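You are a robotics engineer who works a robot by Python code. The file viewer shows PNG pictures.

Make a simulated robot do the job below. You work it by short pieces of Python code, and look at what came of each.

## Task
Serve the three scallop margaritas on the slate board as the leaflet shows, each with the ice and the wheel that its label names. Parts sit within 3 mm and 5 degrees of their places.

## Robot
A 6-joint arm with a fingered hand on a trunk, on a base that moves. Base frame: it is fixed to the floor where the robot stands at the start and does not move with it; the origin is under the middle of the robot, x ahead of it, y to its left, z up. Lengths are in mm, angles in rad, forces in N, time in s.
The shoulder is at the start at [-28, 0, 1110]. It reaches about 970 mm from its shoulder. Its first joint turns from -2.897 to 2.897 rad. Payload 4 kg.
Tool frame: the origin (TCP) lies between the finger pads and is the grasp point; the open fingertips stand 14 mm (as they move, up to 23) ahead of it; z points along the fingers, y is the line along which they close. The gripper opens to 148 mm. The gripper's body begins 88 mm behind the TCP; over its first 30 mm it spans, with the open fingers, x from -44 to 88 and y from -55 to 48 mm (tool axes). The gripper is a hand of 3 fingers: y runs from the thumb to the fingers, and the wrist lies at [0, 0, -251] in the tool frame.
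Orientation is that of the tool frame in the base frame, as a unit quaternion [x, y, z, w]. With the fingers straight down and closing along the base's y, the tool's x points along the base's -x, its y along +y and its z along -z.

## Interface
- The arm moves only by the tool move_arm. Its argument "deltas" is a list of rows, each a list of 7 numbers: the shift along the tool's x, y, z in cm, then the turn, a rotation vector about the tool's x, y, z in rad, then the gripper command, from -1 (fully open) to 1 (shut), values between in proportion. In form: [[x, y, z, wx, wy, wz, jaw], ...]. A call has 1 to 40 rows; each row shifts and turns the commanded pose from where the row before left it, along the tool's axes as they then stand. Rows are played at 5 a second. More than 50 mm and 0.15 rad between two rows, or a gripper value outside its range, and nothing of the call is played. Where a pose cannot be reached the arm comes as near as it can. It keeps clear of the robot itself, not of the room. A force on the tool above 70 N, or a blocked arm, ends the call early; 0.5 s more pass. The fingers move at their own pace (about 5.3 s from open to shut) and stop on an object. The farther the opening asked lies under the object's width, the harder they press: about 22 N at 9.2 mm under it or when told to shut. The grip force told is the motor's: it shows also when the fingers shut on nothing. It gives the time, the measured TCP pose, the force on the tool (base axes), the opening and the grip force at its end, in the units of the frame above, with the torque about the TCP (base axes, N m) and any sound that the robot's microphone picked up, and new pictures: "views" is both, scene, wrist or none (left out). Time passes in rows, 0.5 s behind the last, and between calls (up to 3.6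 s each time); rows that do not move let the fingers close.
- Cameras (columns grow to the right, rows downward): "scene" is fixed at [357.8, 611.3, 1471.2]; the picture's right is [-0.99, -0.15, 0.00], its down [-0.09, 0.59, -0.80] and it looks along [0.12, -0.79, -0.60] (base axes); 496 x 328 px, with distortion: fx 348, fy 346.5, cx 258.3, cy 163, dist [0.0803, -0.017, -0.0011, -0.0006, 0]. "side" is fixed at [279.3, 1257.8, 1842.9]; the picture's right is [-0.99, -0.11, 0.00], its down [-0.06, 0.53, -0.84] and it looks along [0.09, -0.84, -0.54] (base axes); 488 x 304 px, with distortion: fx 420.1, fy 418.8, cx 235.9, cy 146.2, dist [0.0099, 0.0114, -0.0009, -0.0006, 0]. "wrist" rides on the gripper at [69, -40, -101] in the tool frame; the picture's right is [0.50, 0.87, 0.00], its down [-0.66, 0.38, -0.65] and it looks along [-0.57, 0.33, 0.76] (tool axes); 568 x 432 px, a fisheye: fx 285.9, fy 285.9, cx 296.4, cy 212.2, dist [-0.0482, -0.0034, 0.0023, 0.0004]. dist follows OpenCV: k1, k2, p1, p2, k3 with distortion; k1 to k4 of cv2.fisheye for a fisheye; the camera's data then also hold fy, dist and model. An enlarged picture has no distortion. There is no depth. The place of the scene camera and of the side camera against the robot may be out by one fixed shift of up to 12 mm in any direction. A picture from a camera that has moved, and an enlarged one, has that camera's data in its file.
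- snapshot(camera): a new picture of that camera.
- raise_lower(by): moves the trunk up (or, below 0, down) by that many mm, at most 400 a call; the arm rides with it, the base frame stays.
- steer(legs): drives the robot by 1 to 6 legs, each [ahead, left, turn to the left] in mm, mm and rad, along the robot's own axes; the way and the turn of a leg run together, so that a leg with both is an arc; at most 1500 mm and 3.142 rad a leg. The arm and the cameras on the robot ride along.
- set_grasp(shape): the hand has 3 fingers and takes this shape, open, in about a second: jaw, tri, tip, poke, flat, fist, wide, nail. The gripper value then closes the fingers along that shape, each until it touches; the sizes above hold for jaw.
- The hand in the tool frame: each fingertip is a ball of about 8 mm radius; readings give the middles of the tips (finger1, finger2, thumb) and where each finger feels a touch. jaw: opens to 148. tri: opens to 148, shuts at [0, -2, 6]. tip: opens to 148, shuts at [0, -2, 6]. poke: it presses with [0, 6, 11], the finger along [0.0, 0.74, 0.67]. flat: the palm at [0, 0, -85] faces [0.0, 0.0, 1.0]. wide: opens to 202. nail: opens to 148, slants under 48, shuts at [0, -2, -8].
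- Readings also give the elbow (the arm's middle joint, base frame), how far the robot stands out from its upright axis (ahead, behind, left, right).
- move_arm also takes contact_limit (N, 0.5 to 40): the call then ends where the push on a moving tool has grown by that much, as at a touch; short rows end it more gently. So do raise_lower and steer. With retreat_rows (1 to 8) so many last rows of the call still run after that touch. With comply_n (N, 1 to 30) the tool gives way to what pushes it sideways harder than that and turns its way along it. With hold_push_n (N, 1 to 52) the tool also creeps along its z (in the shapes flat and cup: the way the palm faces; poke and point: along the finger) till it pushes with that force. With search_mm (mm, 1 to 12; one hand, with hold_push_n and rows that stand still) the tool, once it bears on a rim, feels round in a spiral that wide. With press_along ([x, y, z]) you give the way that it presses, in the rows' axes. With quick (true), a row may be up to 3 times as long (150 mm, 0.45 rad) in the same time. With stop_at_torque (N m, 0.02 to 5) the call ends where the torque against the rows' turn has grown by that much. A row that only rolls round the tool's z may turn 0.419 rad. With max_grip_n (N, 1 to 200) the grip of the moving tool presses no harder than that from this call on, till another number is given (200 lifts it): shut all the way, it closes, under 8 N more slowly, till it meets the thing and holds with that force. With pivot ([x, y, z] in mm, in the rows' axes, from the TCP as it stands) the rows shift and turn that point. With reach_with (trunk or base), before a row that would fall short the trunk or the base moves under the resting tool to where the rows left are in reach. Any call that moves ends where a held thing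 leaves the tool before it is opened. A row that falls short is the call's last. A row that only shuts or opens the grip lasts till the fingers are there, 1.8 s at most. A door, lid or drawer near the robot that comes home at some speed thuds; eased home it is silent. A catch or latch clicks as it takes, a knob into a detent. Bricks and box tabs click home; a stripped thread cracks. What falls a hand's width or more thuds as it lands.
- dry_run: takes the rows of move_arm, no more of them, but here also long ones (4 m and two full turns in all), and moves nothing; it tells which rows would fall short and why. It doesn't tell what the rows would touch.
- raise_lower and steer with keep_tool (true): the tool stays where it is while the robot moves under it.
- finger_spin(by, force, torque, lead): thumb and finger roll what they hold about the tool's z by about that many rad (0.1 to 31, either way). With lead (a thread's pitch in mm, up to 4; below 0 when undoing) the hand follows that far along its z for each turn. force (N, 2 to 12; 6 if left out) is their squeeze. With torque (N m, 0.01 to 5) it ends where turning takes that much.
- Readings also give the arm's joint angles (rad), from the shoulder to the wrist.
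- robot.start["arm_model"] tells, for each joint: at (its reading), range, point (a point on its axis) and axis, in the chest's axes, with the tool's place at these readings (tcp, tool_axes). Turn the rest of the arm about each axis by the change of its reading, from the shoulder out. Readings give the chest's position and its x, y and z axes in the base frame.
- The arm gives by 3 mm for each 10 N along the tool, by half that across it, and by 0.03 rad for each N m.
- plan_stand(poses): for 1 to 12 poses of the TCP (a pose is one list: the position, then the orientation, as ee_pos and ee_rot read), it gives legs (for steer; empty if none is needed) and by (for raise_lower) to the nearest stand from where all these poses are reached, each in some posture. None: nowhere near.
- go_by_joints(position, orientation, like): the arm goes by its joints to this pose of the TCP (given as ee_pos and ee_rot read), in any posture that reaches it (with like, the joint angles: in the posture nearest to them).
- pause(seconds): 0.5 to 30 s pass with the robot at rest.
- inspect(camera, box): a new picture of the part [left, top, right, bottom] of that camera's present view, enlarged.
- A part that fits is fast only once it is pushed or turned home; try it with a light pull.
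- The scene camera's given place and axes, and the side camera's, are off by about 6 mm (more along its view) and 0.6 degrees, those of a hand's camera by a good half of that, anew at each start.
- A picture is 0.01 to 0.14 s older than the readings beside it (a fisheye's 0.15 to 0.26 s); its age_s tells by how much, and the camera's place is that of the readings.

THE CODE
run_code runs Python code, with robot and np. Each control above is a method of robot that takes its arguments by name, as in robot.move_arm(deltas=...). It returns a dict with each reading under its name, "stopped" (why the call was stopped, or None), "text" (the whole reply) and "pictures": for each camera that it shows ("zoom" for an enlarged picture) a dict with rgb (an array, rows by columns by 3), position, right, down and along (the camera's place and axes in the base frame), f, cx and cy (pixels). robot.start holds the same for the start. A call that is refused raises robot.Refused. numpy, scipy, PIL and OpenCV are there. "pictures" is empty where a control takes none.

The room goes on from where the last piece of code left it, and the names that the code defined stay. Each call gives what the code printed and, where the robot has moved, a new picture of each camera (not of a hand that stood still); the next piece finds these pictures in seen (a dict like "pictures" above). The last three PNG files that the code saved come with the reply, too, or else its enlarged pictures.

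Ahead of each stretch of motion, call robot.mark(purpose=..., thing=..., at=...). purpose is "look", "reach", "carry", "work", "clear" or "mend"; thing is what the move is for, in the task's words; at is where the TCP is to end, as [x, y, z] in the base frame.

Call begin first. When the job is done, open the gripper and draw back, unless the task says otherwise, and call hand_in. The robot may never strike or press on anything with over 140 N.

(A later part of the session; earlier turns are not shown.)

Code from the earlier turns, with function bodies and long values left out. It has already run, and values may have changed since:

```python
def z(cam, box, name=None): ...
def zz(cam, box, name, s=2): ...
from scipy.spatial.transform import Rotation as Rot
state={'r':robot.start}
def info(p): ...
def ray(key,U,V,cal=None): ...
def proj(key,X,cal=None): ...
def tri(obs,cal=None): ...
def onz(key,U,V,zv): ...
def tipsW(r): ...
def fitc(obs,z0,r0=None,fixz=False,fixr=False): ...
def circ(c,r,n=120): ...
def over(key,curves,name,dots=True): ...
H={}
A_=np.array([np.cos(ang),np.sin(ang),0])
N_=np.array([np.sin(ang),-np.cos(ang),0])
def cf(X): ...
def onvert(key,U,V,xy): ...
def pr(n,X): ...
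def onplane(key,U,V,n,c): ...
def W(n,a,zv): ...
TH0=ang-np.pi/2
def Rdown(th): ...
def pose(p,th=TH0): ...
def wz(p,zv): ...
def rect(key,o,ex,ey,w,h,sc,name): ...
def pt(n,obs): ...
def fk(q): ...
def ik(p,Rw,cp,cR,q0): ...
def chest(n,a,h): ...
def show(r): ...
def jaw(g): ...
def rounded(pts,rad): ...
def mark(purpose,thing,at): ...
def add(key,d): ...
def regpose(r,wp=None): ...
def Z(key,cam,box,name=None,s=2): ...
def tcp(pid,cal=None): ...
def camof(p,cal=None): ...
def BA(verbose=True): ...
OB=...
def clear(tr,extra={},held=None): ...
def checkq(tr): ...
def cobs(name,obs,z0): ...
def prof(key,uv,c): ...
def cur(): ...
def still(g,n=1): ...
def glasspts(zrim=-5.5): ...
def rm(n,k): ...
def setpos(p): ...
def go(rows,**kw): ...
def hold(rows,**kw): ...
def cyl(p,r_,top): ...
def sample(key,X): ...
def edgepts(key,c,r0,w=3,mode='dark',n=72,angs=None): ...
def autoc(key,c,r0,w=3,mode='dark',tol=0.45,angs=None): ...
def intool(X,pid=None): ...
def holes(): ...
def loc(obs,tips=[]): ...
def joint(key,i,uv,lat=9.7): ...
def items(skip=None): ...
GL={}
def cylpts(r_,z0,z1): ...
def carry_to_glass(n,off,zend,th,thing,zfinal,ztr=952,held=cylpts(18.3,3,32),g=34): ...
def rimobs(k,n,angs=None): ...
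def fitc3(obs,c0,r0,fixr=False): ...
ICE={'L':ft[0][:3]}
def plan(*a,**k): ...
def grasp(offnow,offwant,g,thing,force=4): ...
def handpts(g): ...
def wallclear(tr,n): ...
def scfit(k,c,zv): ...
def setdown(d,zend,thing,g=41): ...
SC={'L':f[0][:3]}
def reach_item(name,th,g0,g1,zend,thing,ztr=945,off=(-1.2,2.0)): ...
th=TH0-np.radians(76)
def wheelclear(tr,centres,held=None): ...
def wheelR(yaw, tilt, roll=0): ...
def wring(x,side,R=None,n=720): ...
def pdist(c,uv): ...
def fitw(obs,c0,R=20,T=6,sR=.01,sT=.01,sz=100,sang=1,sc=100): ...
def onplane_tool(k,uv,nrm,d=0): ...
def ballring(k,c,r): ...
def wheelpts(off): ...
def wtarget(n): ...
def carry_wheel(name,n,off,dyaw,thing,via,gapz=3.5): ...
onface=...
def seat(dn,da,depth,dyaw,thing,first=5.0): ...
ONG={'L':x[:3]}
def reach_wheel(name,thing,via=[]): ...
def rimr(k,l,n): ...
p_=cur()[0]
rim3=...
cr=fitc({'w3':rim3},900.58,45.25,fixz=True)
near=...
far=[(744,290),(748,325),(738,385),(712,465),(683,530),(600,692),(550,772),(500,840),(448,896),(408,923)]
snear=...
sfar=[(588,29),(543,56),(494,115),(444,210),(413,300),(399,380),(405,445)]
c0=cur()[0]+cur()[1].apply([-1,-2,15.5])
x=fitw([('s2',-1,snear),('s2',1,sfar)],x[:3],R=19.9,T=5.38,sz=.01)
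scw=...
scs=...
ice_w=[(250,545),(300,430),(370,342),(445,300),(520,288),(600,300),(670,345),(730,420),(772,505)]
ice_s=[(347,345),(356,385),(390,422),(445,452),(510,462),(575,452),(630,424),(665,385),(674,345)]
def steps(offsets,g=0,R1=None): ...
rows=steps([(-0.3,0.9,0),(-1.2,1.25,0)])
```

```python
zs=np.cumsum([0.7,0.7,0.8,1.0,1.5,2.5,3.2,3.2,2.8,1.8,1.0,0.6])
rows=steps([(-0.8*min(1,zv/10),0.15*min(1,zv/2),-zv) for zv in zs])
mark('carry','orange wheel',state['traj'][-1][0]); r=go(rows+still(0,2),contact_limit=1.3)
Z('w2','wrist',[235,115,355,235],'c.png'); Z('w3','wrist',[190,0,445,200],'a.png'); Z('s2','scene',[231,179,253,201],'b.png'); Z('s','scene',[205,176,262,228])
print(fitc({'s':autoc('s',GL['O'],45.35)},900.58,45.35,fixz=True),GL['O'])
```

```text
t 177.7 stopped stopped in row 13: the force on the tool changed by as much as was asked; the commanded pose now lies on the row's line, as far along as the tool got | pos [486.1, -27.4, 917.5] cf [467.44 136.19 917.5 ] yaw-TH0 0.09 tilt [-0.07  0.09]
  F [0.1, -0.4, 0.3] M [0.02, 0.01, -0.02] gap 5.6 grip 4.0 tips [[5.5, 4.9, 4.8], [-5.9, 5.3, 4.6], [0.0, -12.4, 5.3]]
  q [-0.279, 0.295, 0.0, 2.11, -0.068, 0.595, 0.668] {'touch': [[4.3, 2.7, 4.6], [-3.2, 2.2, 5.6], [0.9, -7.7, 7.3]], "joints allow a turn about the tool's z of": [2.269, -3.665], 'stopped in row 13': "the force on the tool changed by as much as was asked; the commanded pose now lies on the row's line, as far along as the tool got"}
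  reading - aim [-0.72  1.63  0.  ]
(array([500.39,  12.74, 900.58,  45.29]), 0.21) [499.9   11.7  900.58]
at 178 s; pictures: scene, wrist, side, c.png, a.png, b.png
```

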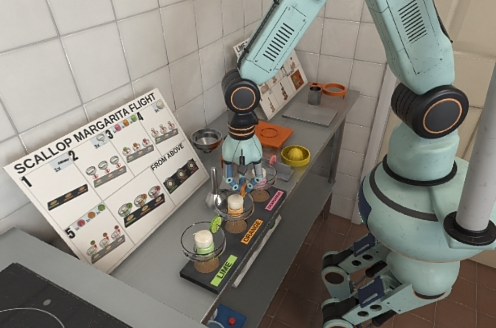

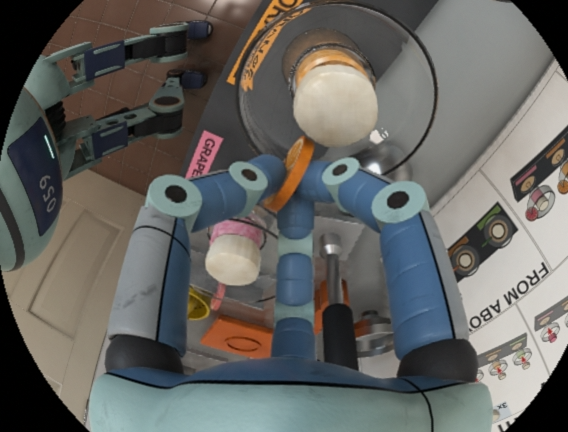

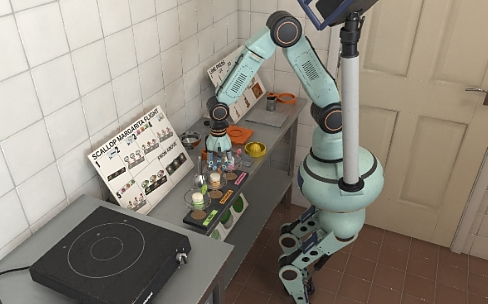

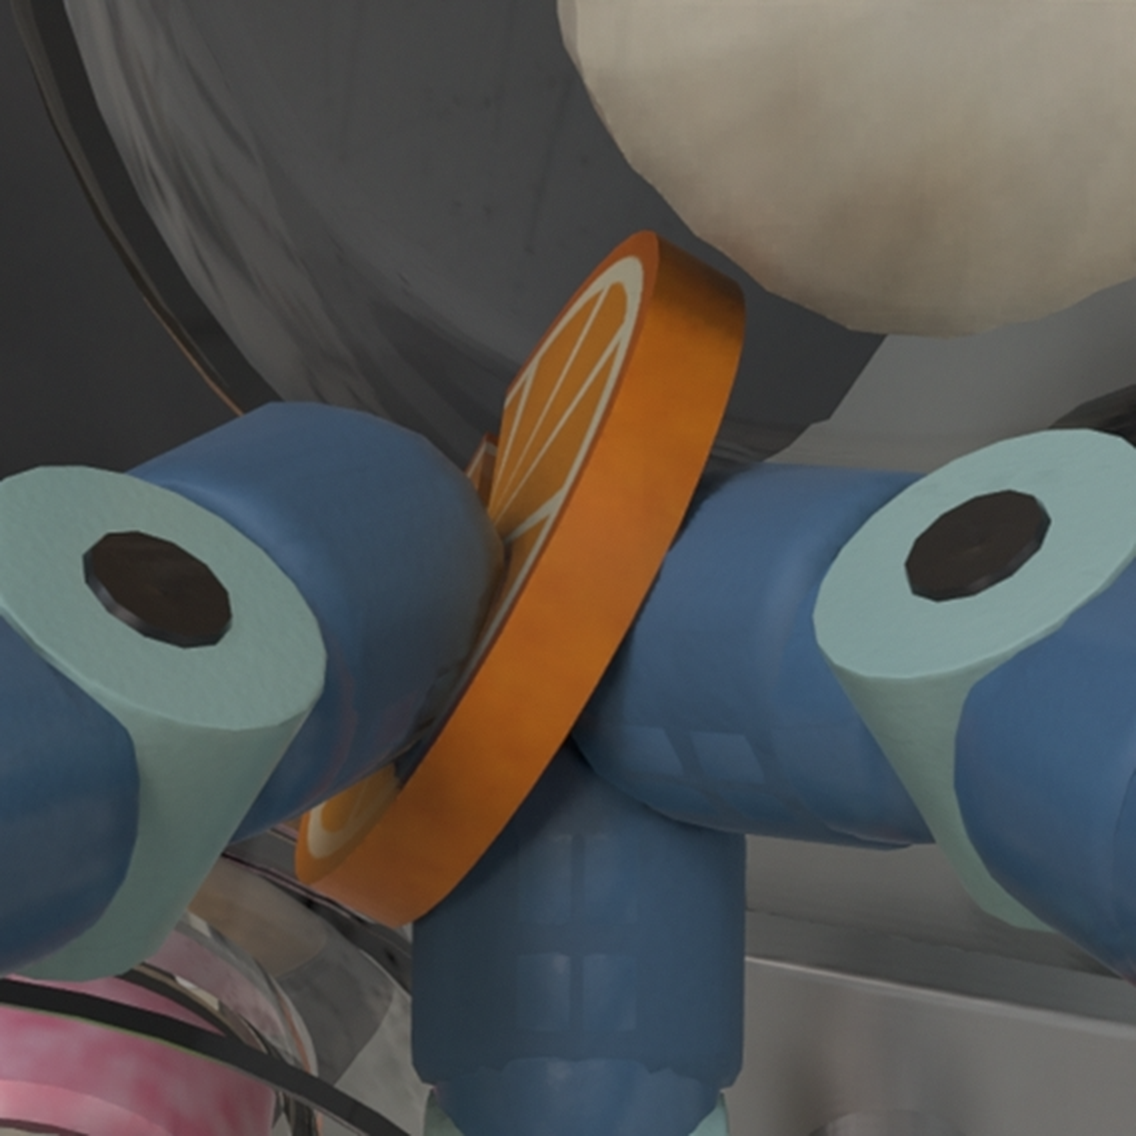

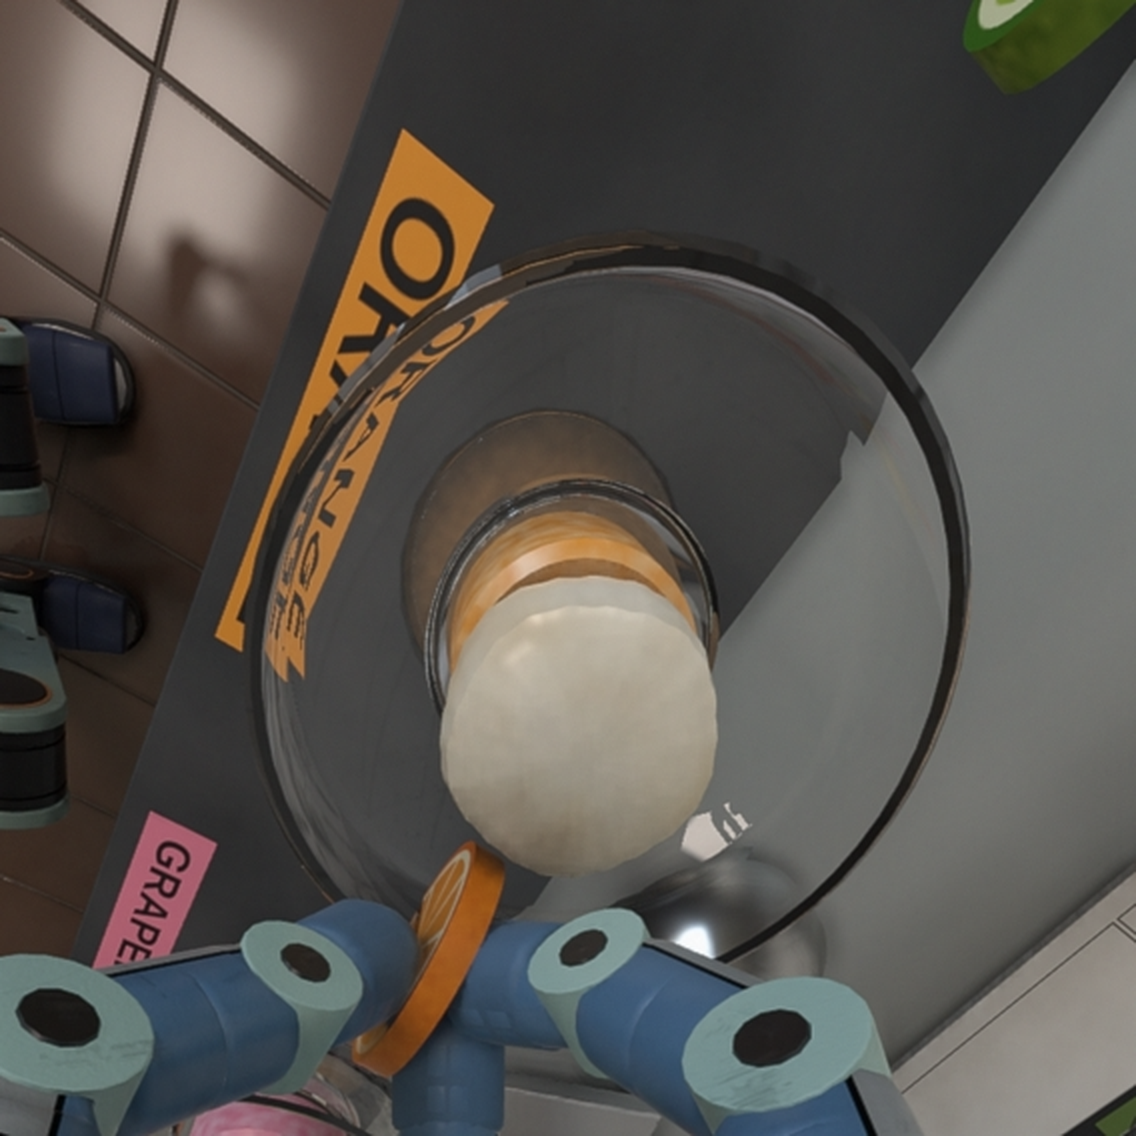

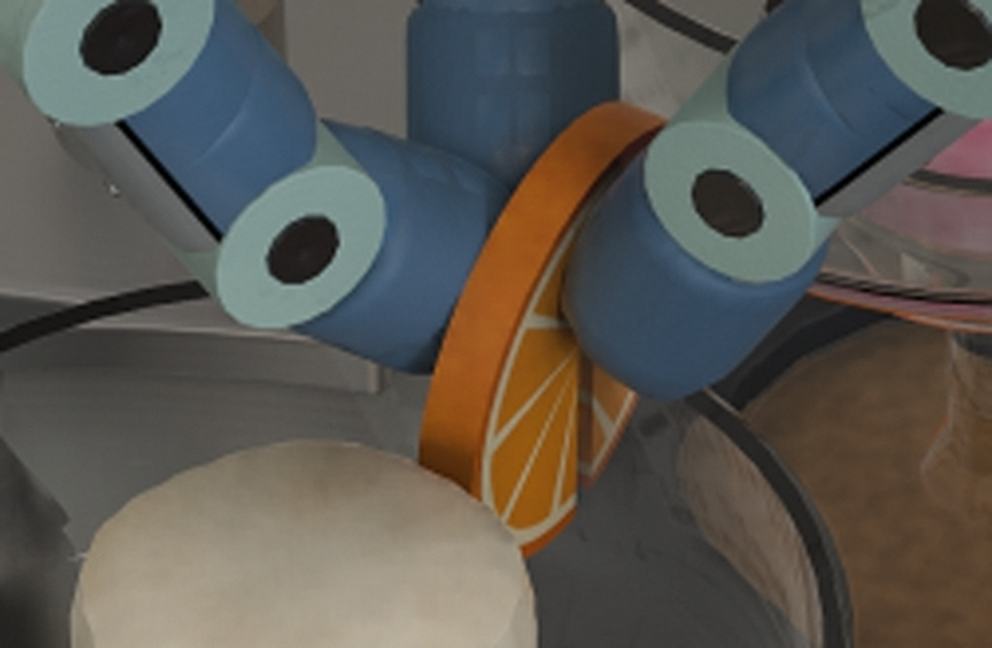

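```python
loc([('w3','O3',(403,128)),('w3','O4',(495,206)),('w3','O2',(215,637)),('w3','G3',(151,811)),('w3','G4',(218,845))]); print(cf(cur()[0]))
near=[(648,231),(659,243),(658,286),(641,362),(614,441),(585,508),(552,576),(513,647),(470,716),(427,781),(379,842),(337,877),(308,885),(295,863),(506,396),(551,324),(606,259)]
far=[(741,291),(745,326),(735,386),(710,466),(681,531),(599,692),(549,772),(499,840),(447,896),(406,925)]
x=fitw([('w2',-1,near),('w2',1,far)],cur()[0]+cur()[1].apply([-1,-2,16.3]),R=19.9,T=5.38,sz=.4); print(cf(wtarget('O')))
assert abs(cf(x[:3])[0]-467.4)<1.5 and abs(x[2]-899.5)<1.8
mark('clear','orange wheel',cur()[0]); r=hold(still(25,3))
Z('w2','wrist',[235,115,355,235],'c.png'); Z('w3','wrist',[190,0,445,200],'a.png'); Z('s','scene',[205,176,262,228],'b.png')
print(fitc({'s':autoc('s',GL['O'],45.35)},900.58,45.35,fixz=True),GL['O'])
```

```text
loc [486.92 -29.03 916.44] d [ 0.82 -1.63 -1.06] [-0.   -0.01 -0.02] res [ 0.08  0.79  0.06 -0.67  0.56  1.13 -0.13 -0.1  -0.61 -1.58]
[468.75 134.93 916.44]
wheel cf [466.99 133.3  899.71] yaw,tilt [-0.48 -3.79] R,T [19.9   5.37] rms 2.33 sd [0.1  0.24 0.4 ] [0.31 0.24] tool [-1.65 -1.74 16.73]
[467.41 132.45 898.4 ]
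t 179.2 stopped None | pos [486.1, -27.4, 917.5] cf [467.44 136.19 917.5 ] yaw-TH0 0.09 tilt [-0.07  0.09]
  F [-0.8, -0.2, 0.0] M [-0.03, 0.0, 0.02] gap 25.1 grip 0.0 tips [[17.5, 9.2, 6.5], [-16.9, 9.6, 6.2], [-0.5, -20.8, 6.6]]
  q [-0.279, 0.295, 0.0, 2.11, -0.068, 0.595, 0.668] {'mean force': [0.04, -0.01, 0.34], "joints allow a turn about the tool's z of": [2.269, -3.665]}
(array([500.34,  12.77, 900.58,  45.28]), 0.22) [499.9   11.7  900.58]
at 179 s; pictures: scene, wrist, side, c.png, a.png, b.png
```

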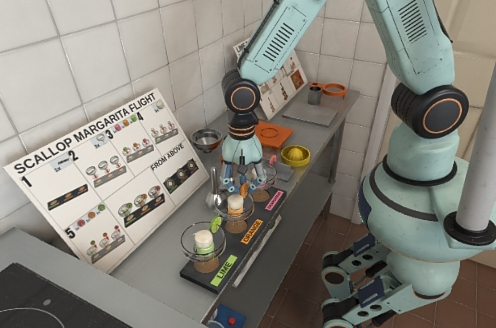

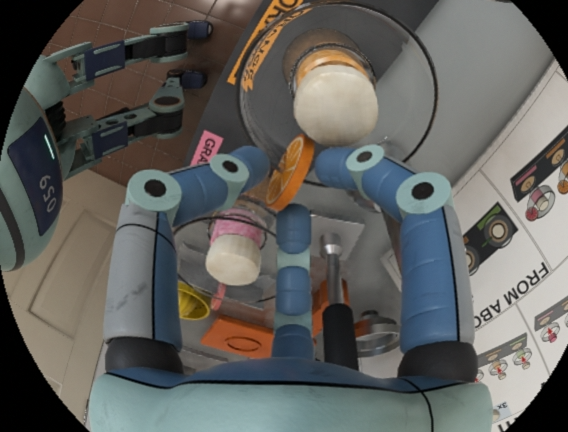

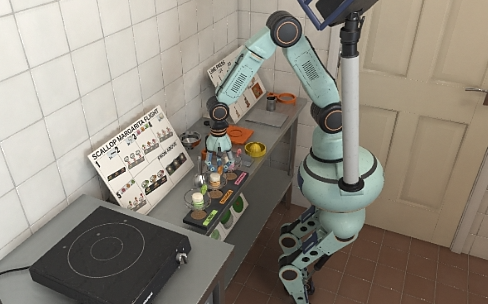

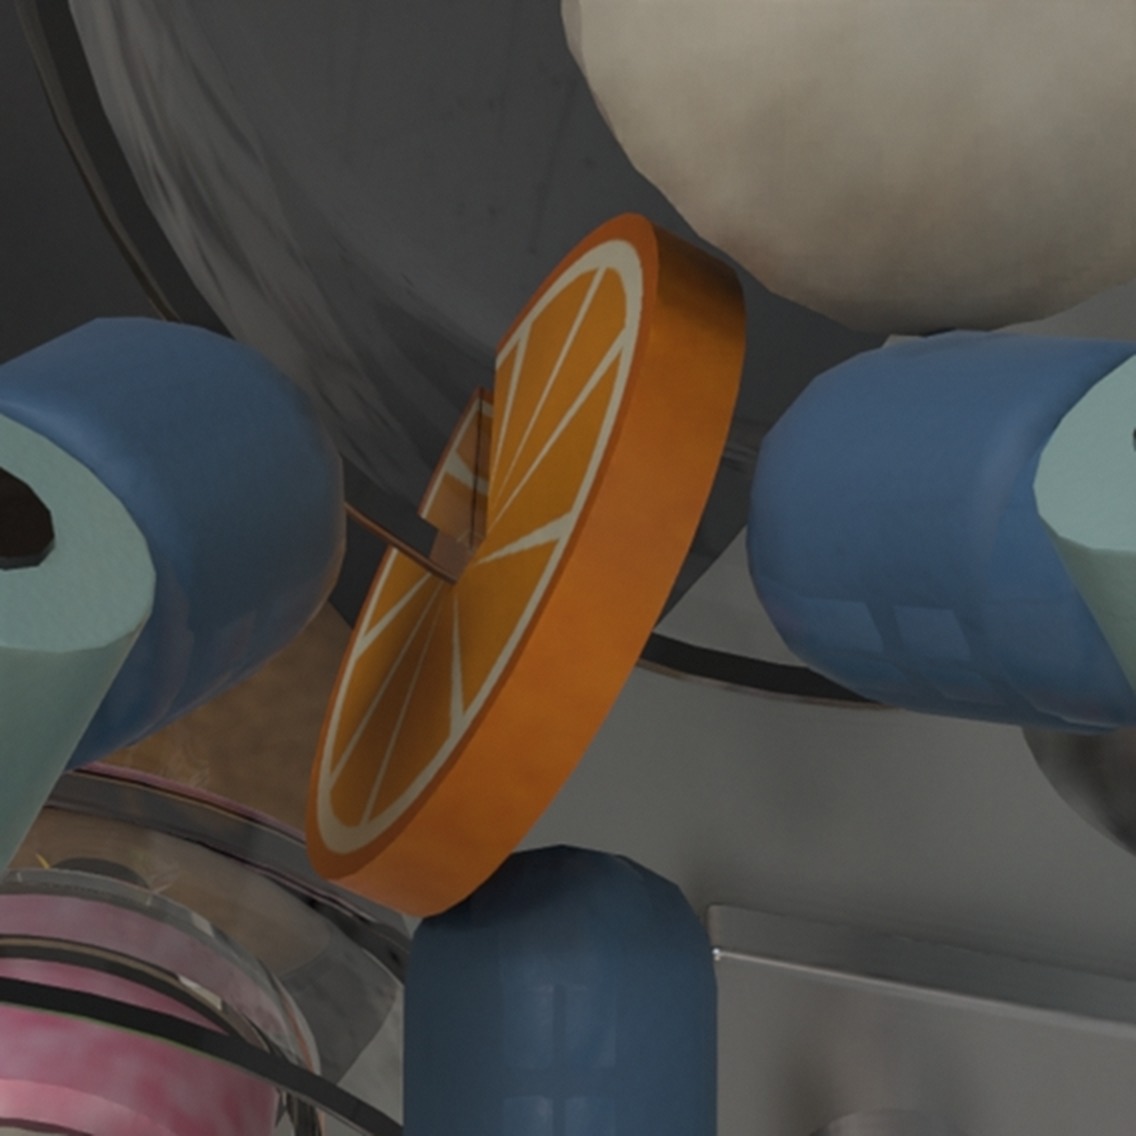

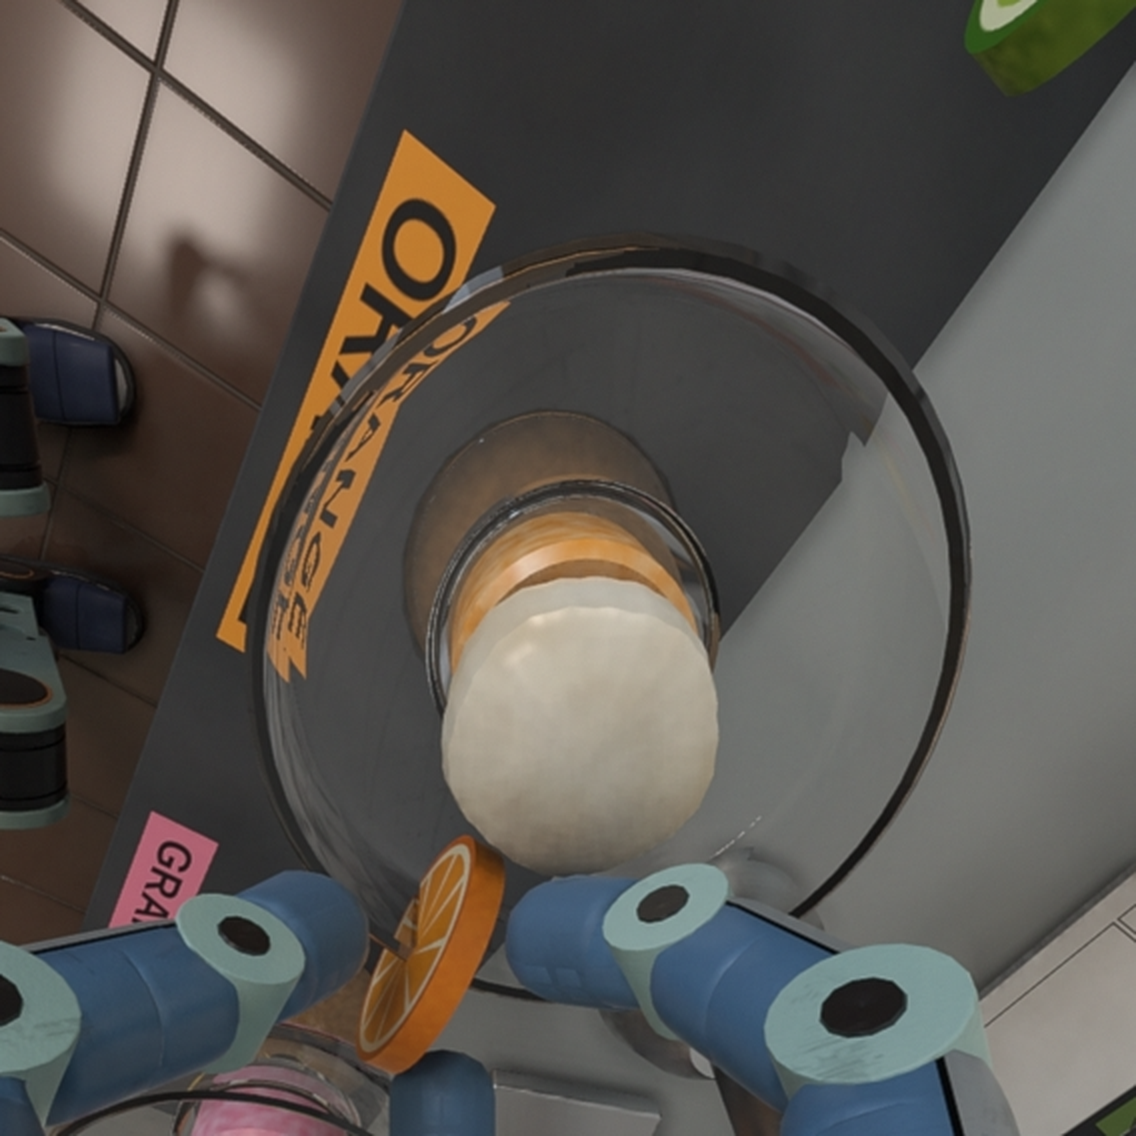

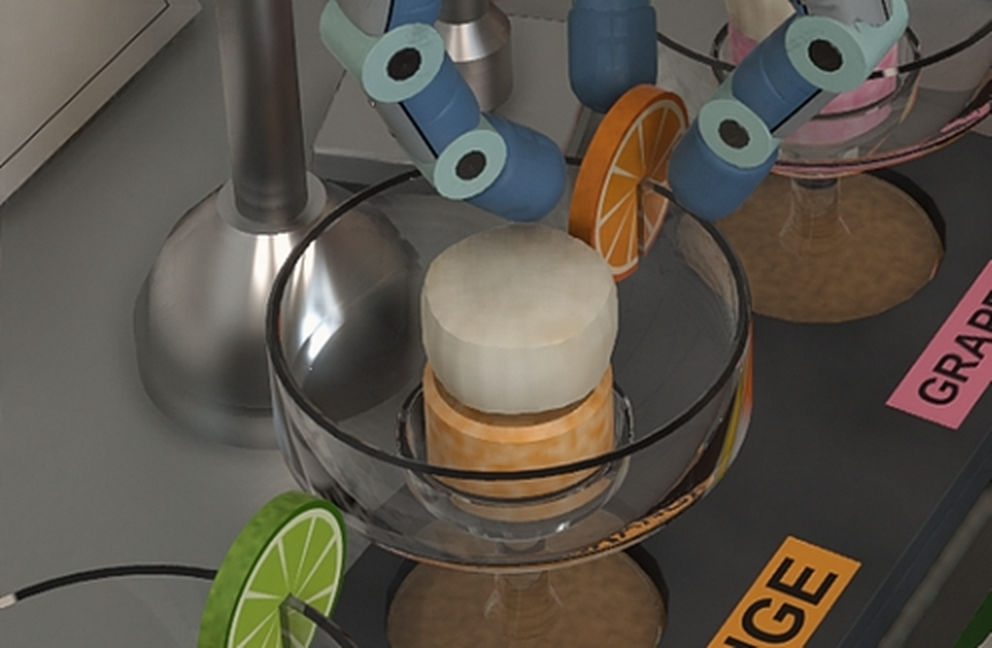

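```python
loc([('w3','O3',(405,129)),('w3','O4',(496,207)),('w3','O2',(217,637)),('w3','G3',(152,811)),('w3','G4',(219,845))]); print(cf(cur()[0]))
near=[(634,213),(654,228),(659,272),(648,350),(625,428),(597,498),(565,567),(528,637),(490,700),(447,768),(398,832),(358,870),(327,880),(307,848),(312,775),(336,690),(497,346),(539,287),(590,236)]
far=[(737,275),(745,314),(739,388),(717,473),(686,558),(651,635),(612,705),(568,775),(520,843),(470,895),(436,916)]
x=fitw([('w2',-1,near),('w2',1,far)],wz(wtarget('O'),899.4),R=19.9,T=5.38,sz=.5); ONG['O']=x[:3]
GL['O']=np.array([500.34,12.77,900.58]); print(cf(wtarget('O')))
Z('wi','wrist',[275,35,395,155],'a.png'); Z('si','scene',[222,190,248,220],'b.png'); Z('di','side',[203,168,227,196],'c.png');
```

```text
loc [486.67 -29.   916.5 ] d [ 0.57 -1.6  -1.  ] [-0.   -0.   -0.02] res [-0.05  0.72  0.32 -0.77  0.19  1.3  -0.02  0.01 -0.54 -1.47]
[468.5  134.87 916.5 ]
wheel cf [466.32 133.97 899.48] yaw,tilt [ 0.02 -0.23] R,T [19.9   5.38] rms 0.92 sd [0.05 0.18 0.29] [0.14 0.16] tool [-0.92 -2.16 17.03]
[467.47 133.61 898.4 ]
at 179 s; pictures: a.png, b.png, c.png
```

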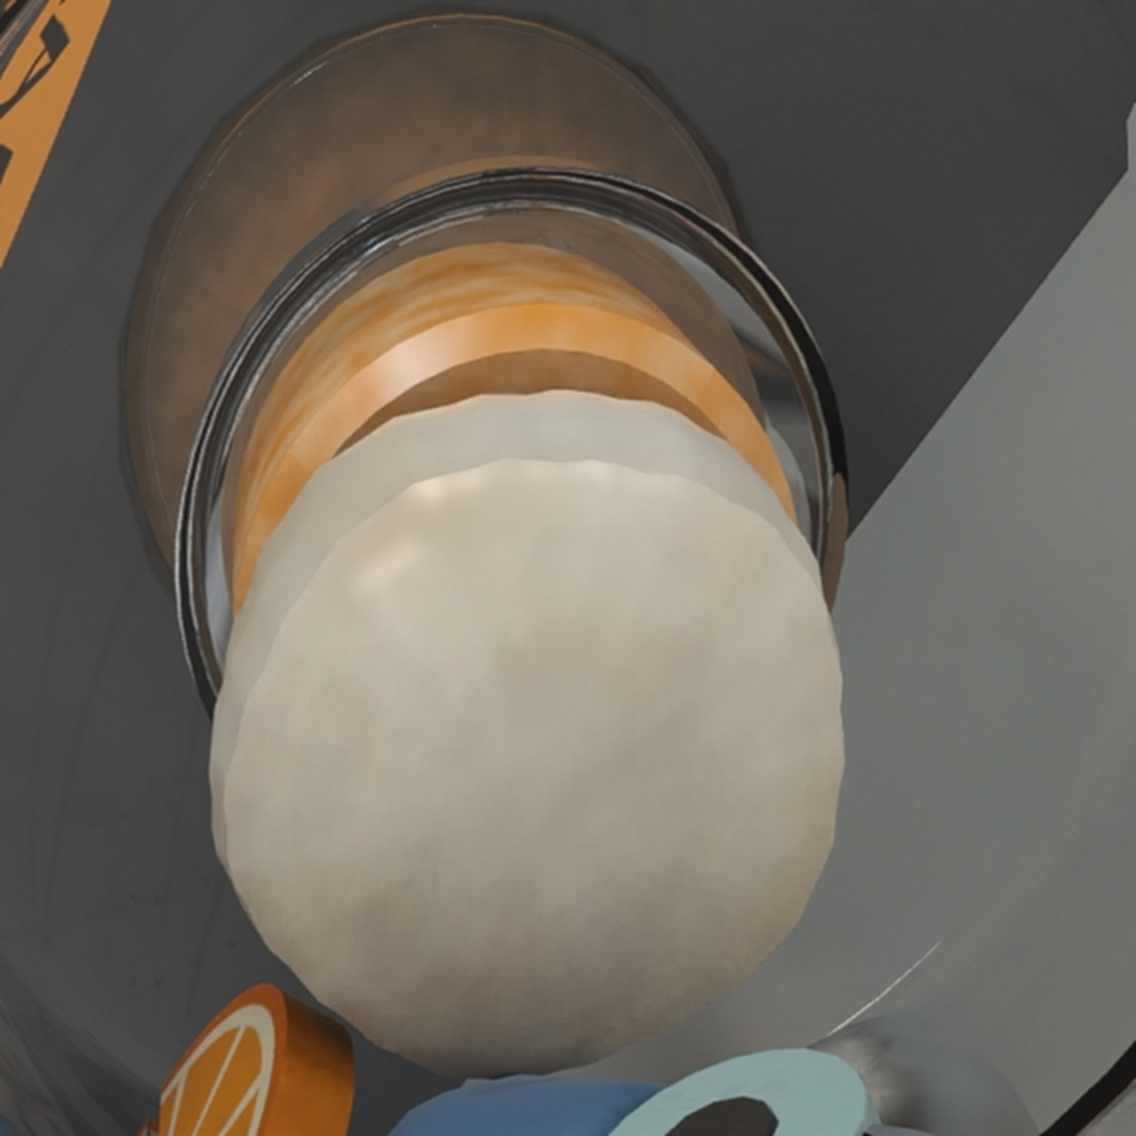

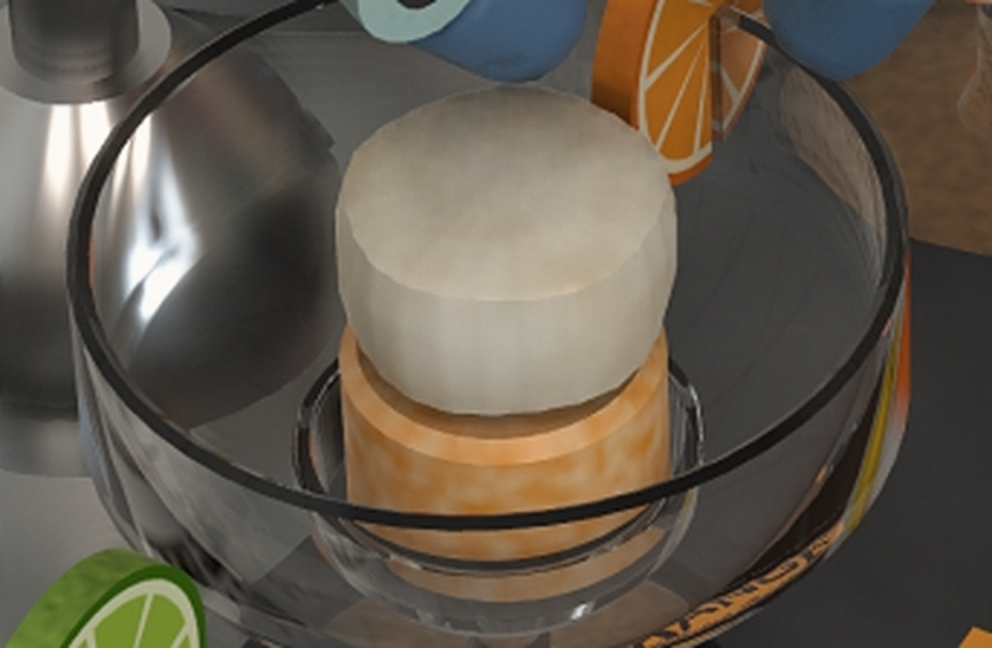

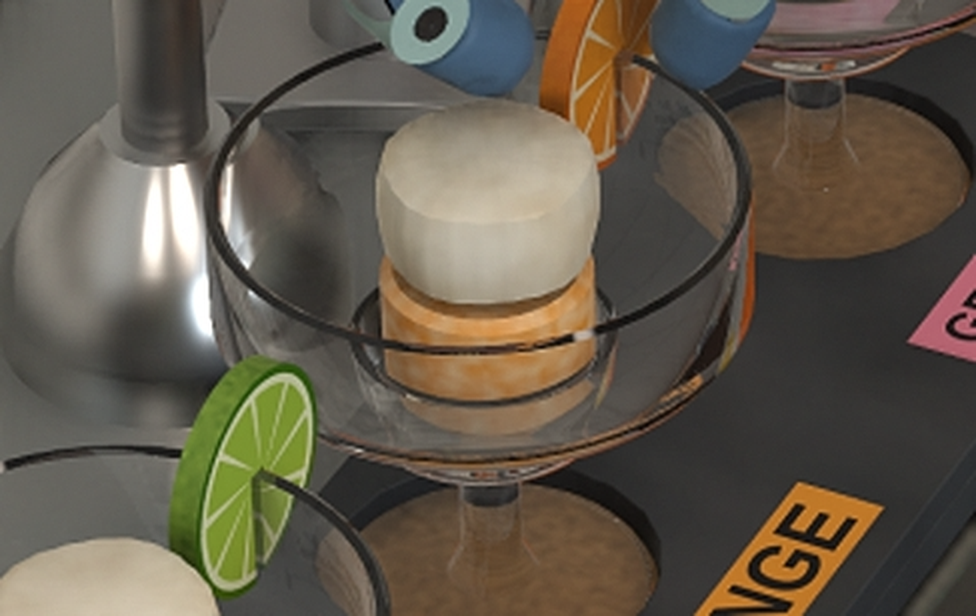

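```python
iw=[(238,590),(254,520),(293,450),(345,385),(410,337),(480,311),(555,304),(625,316),(690,350),(745,403),(781,470),(795,520)]
isc=[(339,352),(350,392),(385,428),(440,456),(503,465),(570,456),(625,428),(658,390),(667,350)]
idi=[(380,275),(390,302),(420,324),(455,334),(490,337),(530,333),(565,318),(590,292)]
iw2=[(335,457),(385,407),(450,368),(515,351),(580,352),(645,375),(700,412),(728,442)]
is2=[(356,352),(372,385),(410,416),(460,434),(505,438),(555,432),(605,410),(632,388)]
ib=[(245,440),(290,358),(350,295),(425,255),(505,242),(590,255),(660,305)]
print('outer',fitc({'wi':iw,'si':isc,'di':idi},884,18.2),fitc3({'wi':iw,'si':isc,'di':idi},[499,11,884],18.2))
print('inner',fitc({'wi':iw2,'si':is2},884,16),fitc3({'wi':iw2,'si':is2},[499,11,884],16))
print('bottom',fitc({'wi':ib},856,18.0,fixr=True),fitc({'wi':ib},855,18.0,fixz=True))
sw=[(224,810),(240,715),(283,620),(342,538),(418,482),(505,460),(598,461),(684,478),(758,518),(812,582),(838,660),(845,760),(832,845),(800,915),(742,978),(675,1025),(610,1060),(395,1052),(325,1005),(268,945),(236,880)]
ss=[(345,205),(358,150),(400,113),(455,93),(520,85),(580,95),(635,127),(668,180),(655,228),(615,265),(565,292),(500,301),(435,292),(375,262)]
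print('scallop',fitc({'wi':sw,'si':ss},903.6,18),fitc3({'wi':sw,'si':ss},[499,9,903.6],18))
print(GL['O'],H['O'],ICE)
for k,nm in (('wi','a.png'),('si','b.png')):
    over(k,[circ(wz(GL['O'],884.3),18.2),circ(wz(GL['O'],903.6),18.1),circ(wz(GL['O'],900.58),45.3)],nm)
```

```text
outer (array([499.14,  11.87, 882.05,  18.36]), 0.31) (array([499.42,  11.89, 881.86,  18.33]), array([-3.19, -1.03]), 0.19)
inner (array([499.12,  11.5 , 884.33,  16.66]), 0.23) (array([499.61,  12.19, 883.43,  16.14]), array([-3.99, -4.33]), 0.09)
bottom (array([498.38,  13.31, 866.65,  18.  ]), 0.06) (array([500.24,  10.78, 855.  ,  19.37]), 0.07)
scallop (array([499.11,   8.84, 903.58,  17.92]), 0.22) (array([499.09,   8.82, 903.56,  17.94]), array([-0.52, -0.36]), 0.21)
[500.34  12.77 900.58] [499.38  11.9  819.11] {'L': array([540.79, 135.24, 884.56]), 'O': array([499.72,  12.88, 883.57]), 'G': array([ 458.32, -109.24,  884.55])}
at 179 s; pictures: a.png, b.png
```

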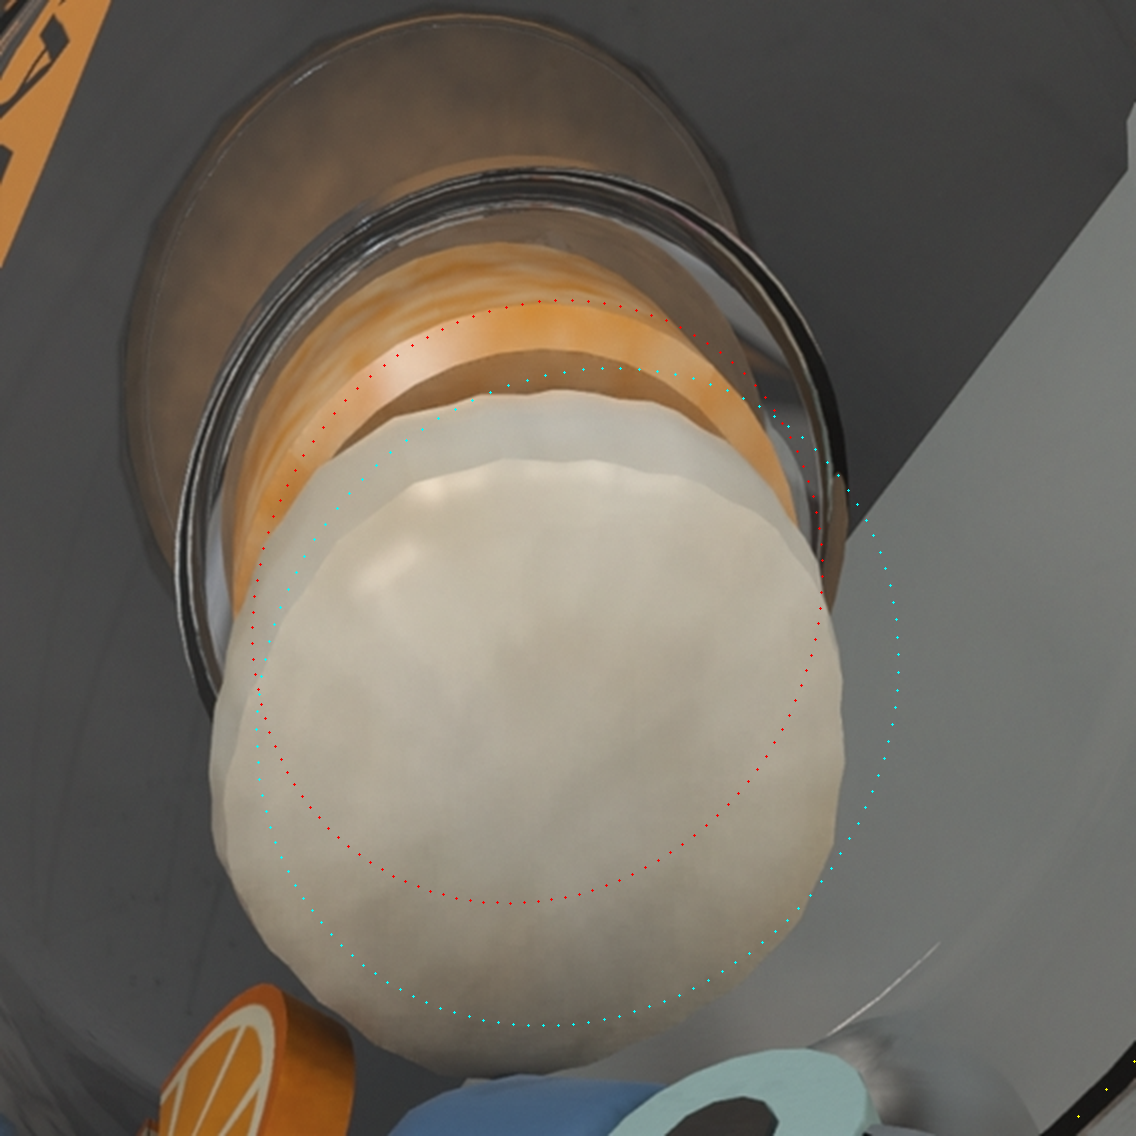

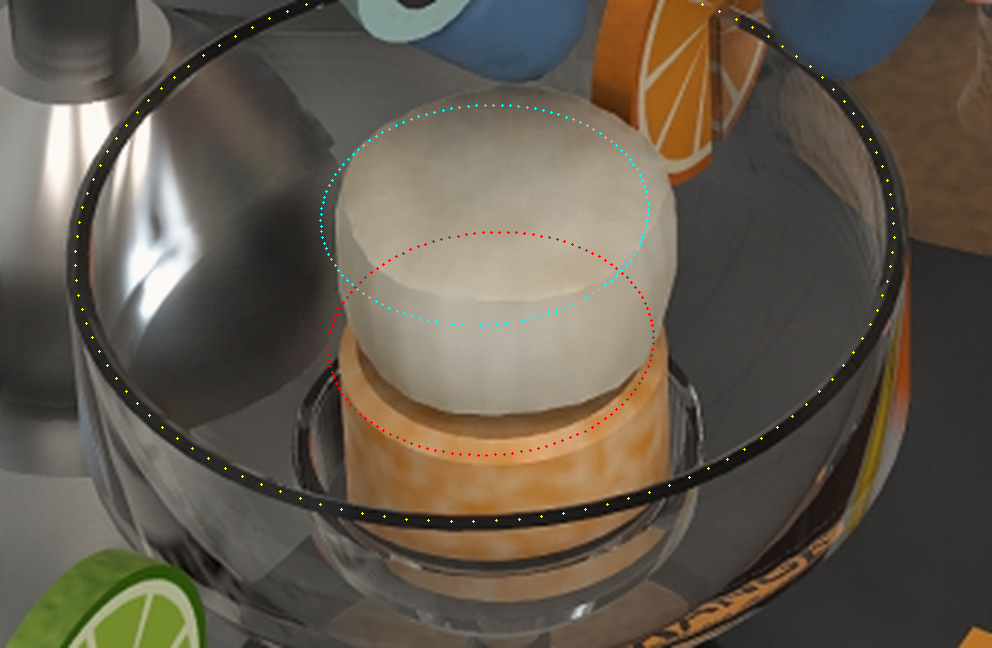

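```python
ICE['O']=np.array([499.15,11.7,884.3]); SC['O']=np.array([499.1,8.83,903.6])
def scclear(tr,c):
    b=1e9
    for p,Rn,g in tr:
        hp=handpts(g); X=p+Rn.apply(hp[:,:3]); dh=np.linalg.norm(X[:,:2]-c[:2],axis=1)-19.2; dz=X[:,2]-904.3
        b=min(b,(np.where((dh>0)&(dz>0),np.hypot(dh,dz),np.maximum(dh,dz))-hp[:,3]).min())
    return round(float(b),1)
th2=TH0+np.radians(30); want=np.array([499.6,12.1,903.6]); p0=cur()[0]
tgt=wz((want*2+SC['O'])/3,921)-Rdown(th2).apply([0,0.5,0])
rows=plan([wz(p0,934),wz(tgt,934),tgt],th2,25,46,rad=[0,12,12,0],vmax=14,v0=4,acc=3,v1=3,turn=(0.8,2.3),grip=(0.4,1.8))
sv=OB.pop('glassO'); print(len(rows),clear(state['traj']),wheelclear(state['traj'],ONG),wallclear(state['traj'],'O'),scclear(state['traj'],SC['O'])); OB['glassO']=sv; checkq(state['traj'])
low=[(wz(tgt,zv),Rdown(th2),46) for zv in (915,910,905.5)]
print(wheelclear(low,ONG),wallclear(low,'O'),scclear(low,SC['O']))
for p,Rn,g in state['traj']: print(cf(p),round(g,1),wheelclear([(p,Rn,g)],ONG))
```

```text
8 {'glassG': 15.9, 'glassL': 37.4, 'ram': 52.8, 'lever': 75.7, 'rambase': 82.1} {'L': 21.8, 'O': 1.8} 6.5 4.4
qmin [-0.36  0.27  0.    2.03 -0.09  0.61  0.24] qmax [-0.28  0.33  0.    2.11 -0.07  0.67  0.67] maxstep [0.02 0.02 0.   0.02 0.   0.02 0.11]
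{'L': 14.2, 'O': 16.1} -0.8 1.7
[468.5  134.87 921.92] 25.0 {'L': 73.8, 'O': 1.8}
[468.42 136.94 929.87] 27.7 {'L': 74.1, 'O': 5.2}
[468.04 146.16 933.97] 34.1 {'L': 63.0, 'O': 8.3}
[467.67 155.   934.  ] 40.0 {'L': 51.2, 'O': 11.5}
[467.31 163.64 934.  ] 44.6 {'L': 41.0, 'O': 15.9}
[466.93 172.87 931.7 ] 46.0 {'L': 31.6, 'O': 19.8}
[466.78 176.35 925.42] 46.0 {'L': 24.8, 'O': 18.6}
[466.77 176.6  921.  ] 46.0 {'L': 21.8, 'O': 17.6}
at 179 s; pictures: none, as the robot has not moved
```

```python
print('ref G',wallclear([(np.array([459.26,-109.18,905.5]),Rdown(th),43)],'G'))
for g in (42,43,44):
  for zv in (906.5,907.5):
    for f in (0,0.25):
        c=wz(want*(1-f)+SC['O']*f,zv); low=[(c,Rdown(th2),g)]; print(g,zv,f,wallclear(low,'O'),scclear(low,SC['O']))
```

```text
ref G 0.1
42 906.5 0 1.5 -0.6
42 906.5 0.25 1.1 -0.2
42 907.5 0 2.2 -0.6
42 907.5 0.25 1.9 -0.2
43 906.5 0 1.2 -0.1
43 906.5 0.25 0.9 0.3
43 907.5 0 2.0 -0.1
43 907.5 0.25 1.5 0.3
44 906.5 0 0.9 0.4
44 906.5 0.25 0.5 0.8
44 907.5 0 1.6 0.4
44 907.5 0.25 1.2 0.8
at 179 s; pictures: none, as the robot has not moved
```

```python
tgt=wz(want*.8+SC['O']*.2,920)
rows=plan([wz(p0,934),wz(tgt,934),tgt],th2,25,44,rad=[0,12,12,0],vmax=14,v0=4,acc=3,v1=3,turn=(0.8,2.3),grip=(0.4,1.8))
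print(wheelclear(state['traj'],ONG),scclear(state['traj'],SC['O']))
mark('mend','scallop on the orange ice',wz(tgt,907.5)); r=go(rows+still(44,1))
Z('w','wrist',[160,30,430,290],'a.png'); Z('s','scene',[205,176,262,228],'b.png');
```

```text
{'L': 21.3, 'O': 1.8} 4.5
t 181.0 stopped None | pos [498.5, 13.1, 919.8] cf [465.63 178.51 919.8 ] yaw-TH0 29.61 tilt [-0.15 -0.18]
  F [-0.6, 1.1, -1.3] M [0.01, 0.02, -0.02] gap 44.5 grip 0.0 tips [[26.1, 15.3, 5.8], [-24.8, 15.5, 5.8], [0.3, -29.6, 6.9]]
  q [-0.365, 0.34, 0.0, 2.021, -0.091, 0.649, 0.255] {"joints allow a turn about the tool's z of": [2.793, -3.142]}
  reading - aim [-1.    1.65 -0.2 ]
at 181 s; pictures: scene, wrist, side, a.png, b.png
```

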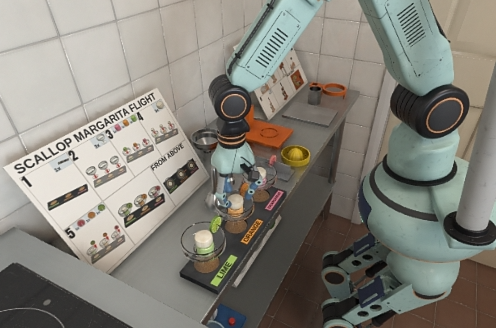

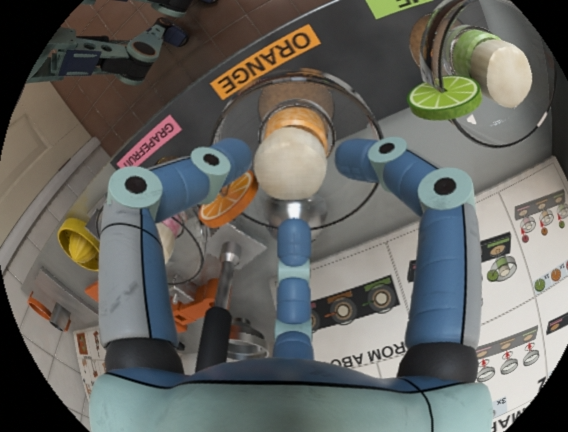

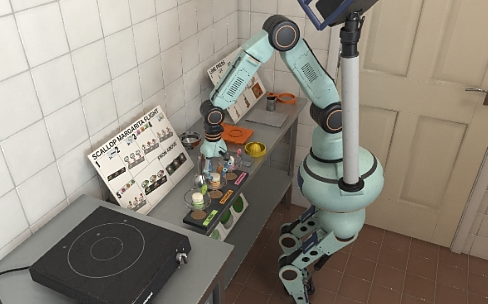

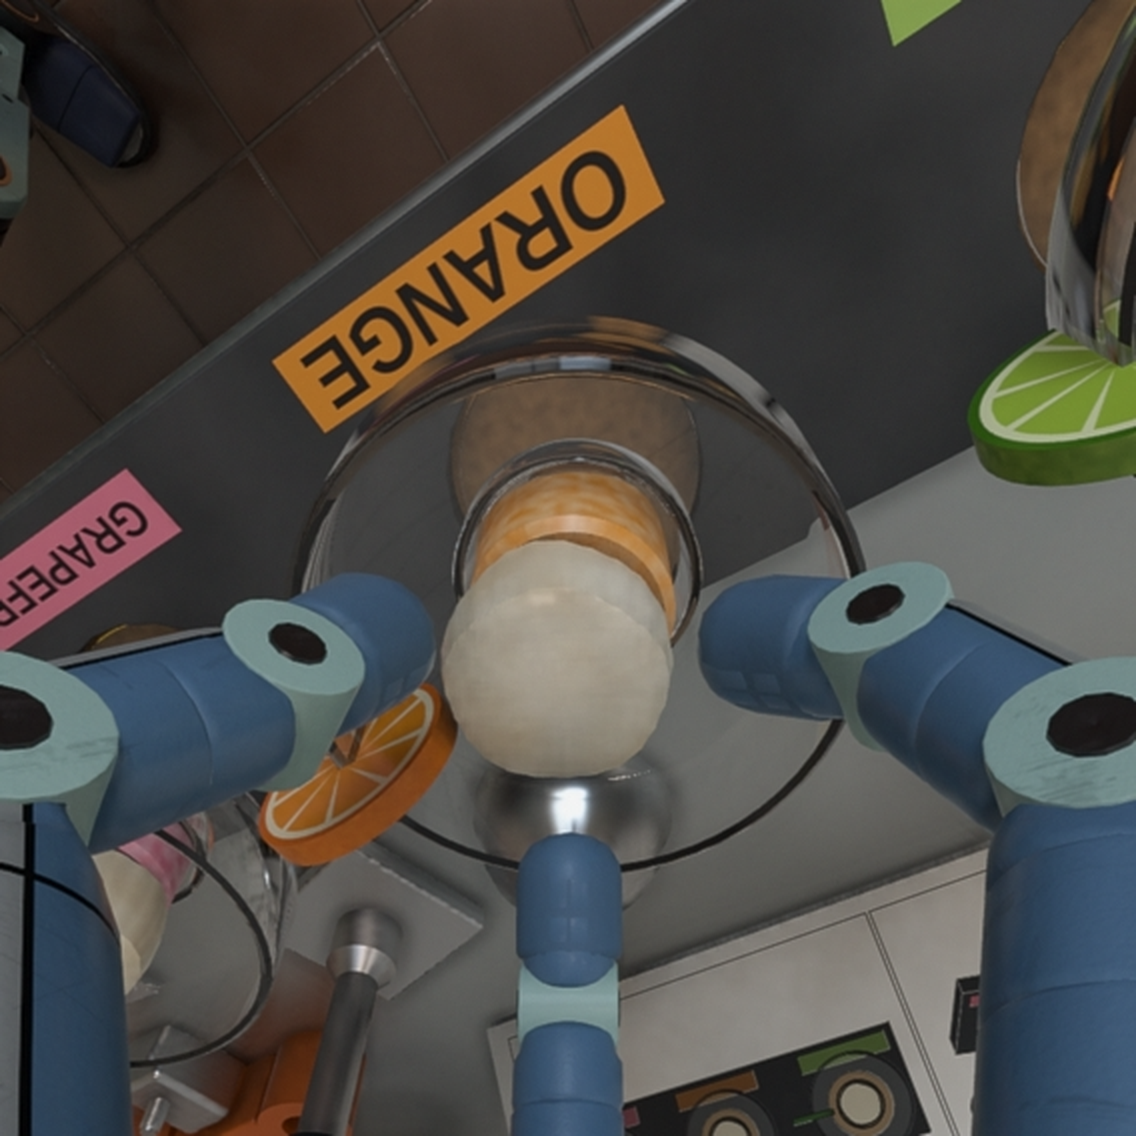

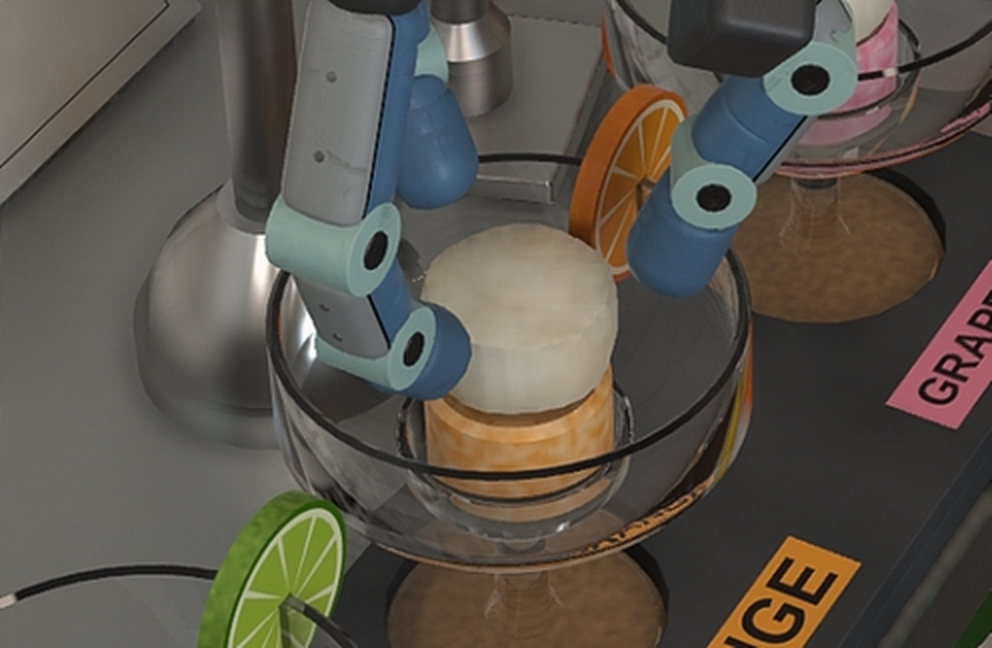

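```python
loc([('w','O3',(623,104)),('w','O4',(666,203)),('w','O2',(272,362)),('w','O1',(326,433)),('w','G3',(127,469)),('w','G4',(182,530)),('w','L1',(894,46))])
sw=[(446,685),(455,645),(480,612),(520,592),(560,588),(603,598),(640,622),(663,658),(667,700),(650,738),(615,766),(570,777),(520,772),(482,752),(455,720)]
c,e=fitc({'w':sw},903.6,18,fixz=True); print('scallop',c,e,intool(c[:3]),intool(SC['O']))
print('ice',fitc({'w':[(477,565),(500,538),(535,520),(575,514),(615,524),(650,548),(671,582),(675,612)]},882,18.3,fixz=True))
p0=cur()[0]; d1=cf(want*.8+SC['O']*.2-p0); d2=cf(SC['O']-Rdown(th2).apply([0,0.6,0])-p0); dz=907-p0[2]; print(d1,d2,dz)
assert np.hypot(*d1[:2])<2.5 and -14.5<dz<-11
rows=steps([(d1[0]*.8,d1[1]*.8,dz*.27),(d1[0],d1[1],dz*.58),(d1[0],d1[1],dz*.85),(d1[0],d1[1],dz),((d1[0]+d2[0]*2)/3,(d1[1]+d2[1]*2)/3,dz)],g=44); rows[-1][6]=jaw(40)
r=go(rows+still(0,2),max_grip_n=4)
Z('w','wrist',[160,30,430,290],'a.png'); Z('s','scene',[205,176,262,228],'b.png');
```

```text
loc [499.52  10.87 922.44] d [ 1.02 -2.23  2.64] [-0.    0.   -0.06] res [ 0.14  0.28  0.25 -0.76  0.03  1.01 -0.76  0.24 -0.44 -0.23  0.08 -0.61  0.42  0.45]
scallop [499.09   9.05 903.6   17.83] 0.1 [-1.66 -0.68 18.85] [-1.89 -0.71 18.85]
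ice (array([499.47,  11.52, 882.  ,  18.62]), 0.04)
[ -0.21   0.54 -18.84] [ -0.23  -2.36 -18.84] -15.44255317878094
Traceback (most recent call last):
  File "code127", line 6, in <module>
    assert np.hypot(*d1[:2])<2.5 and -14.5<dz<-11
           ^^^^^^^^^^^^^^^^^^^^^^^^^^^^^^^^^^^^^^
AssertionError
at 181 s; pictures: none, as the robot has not moved
```

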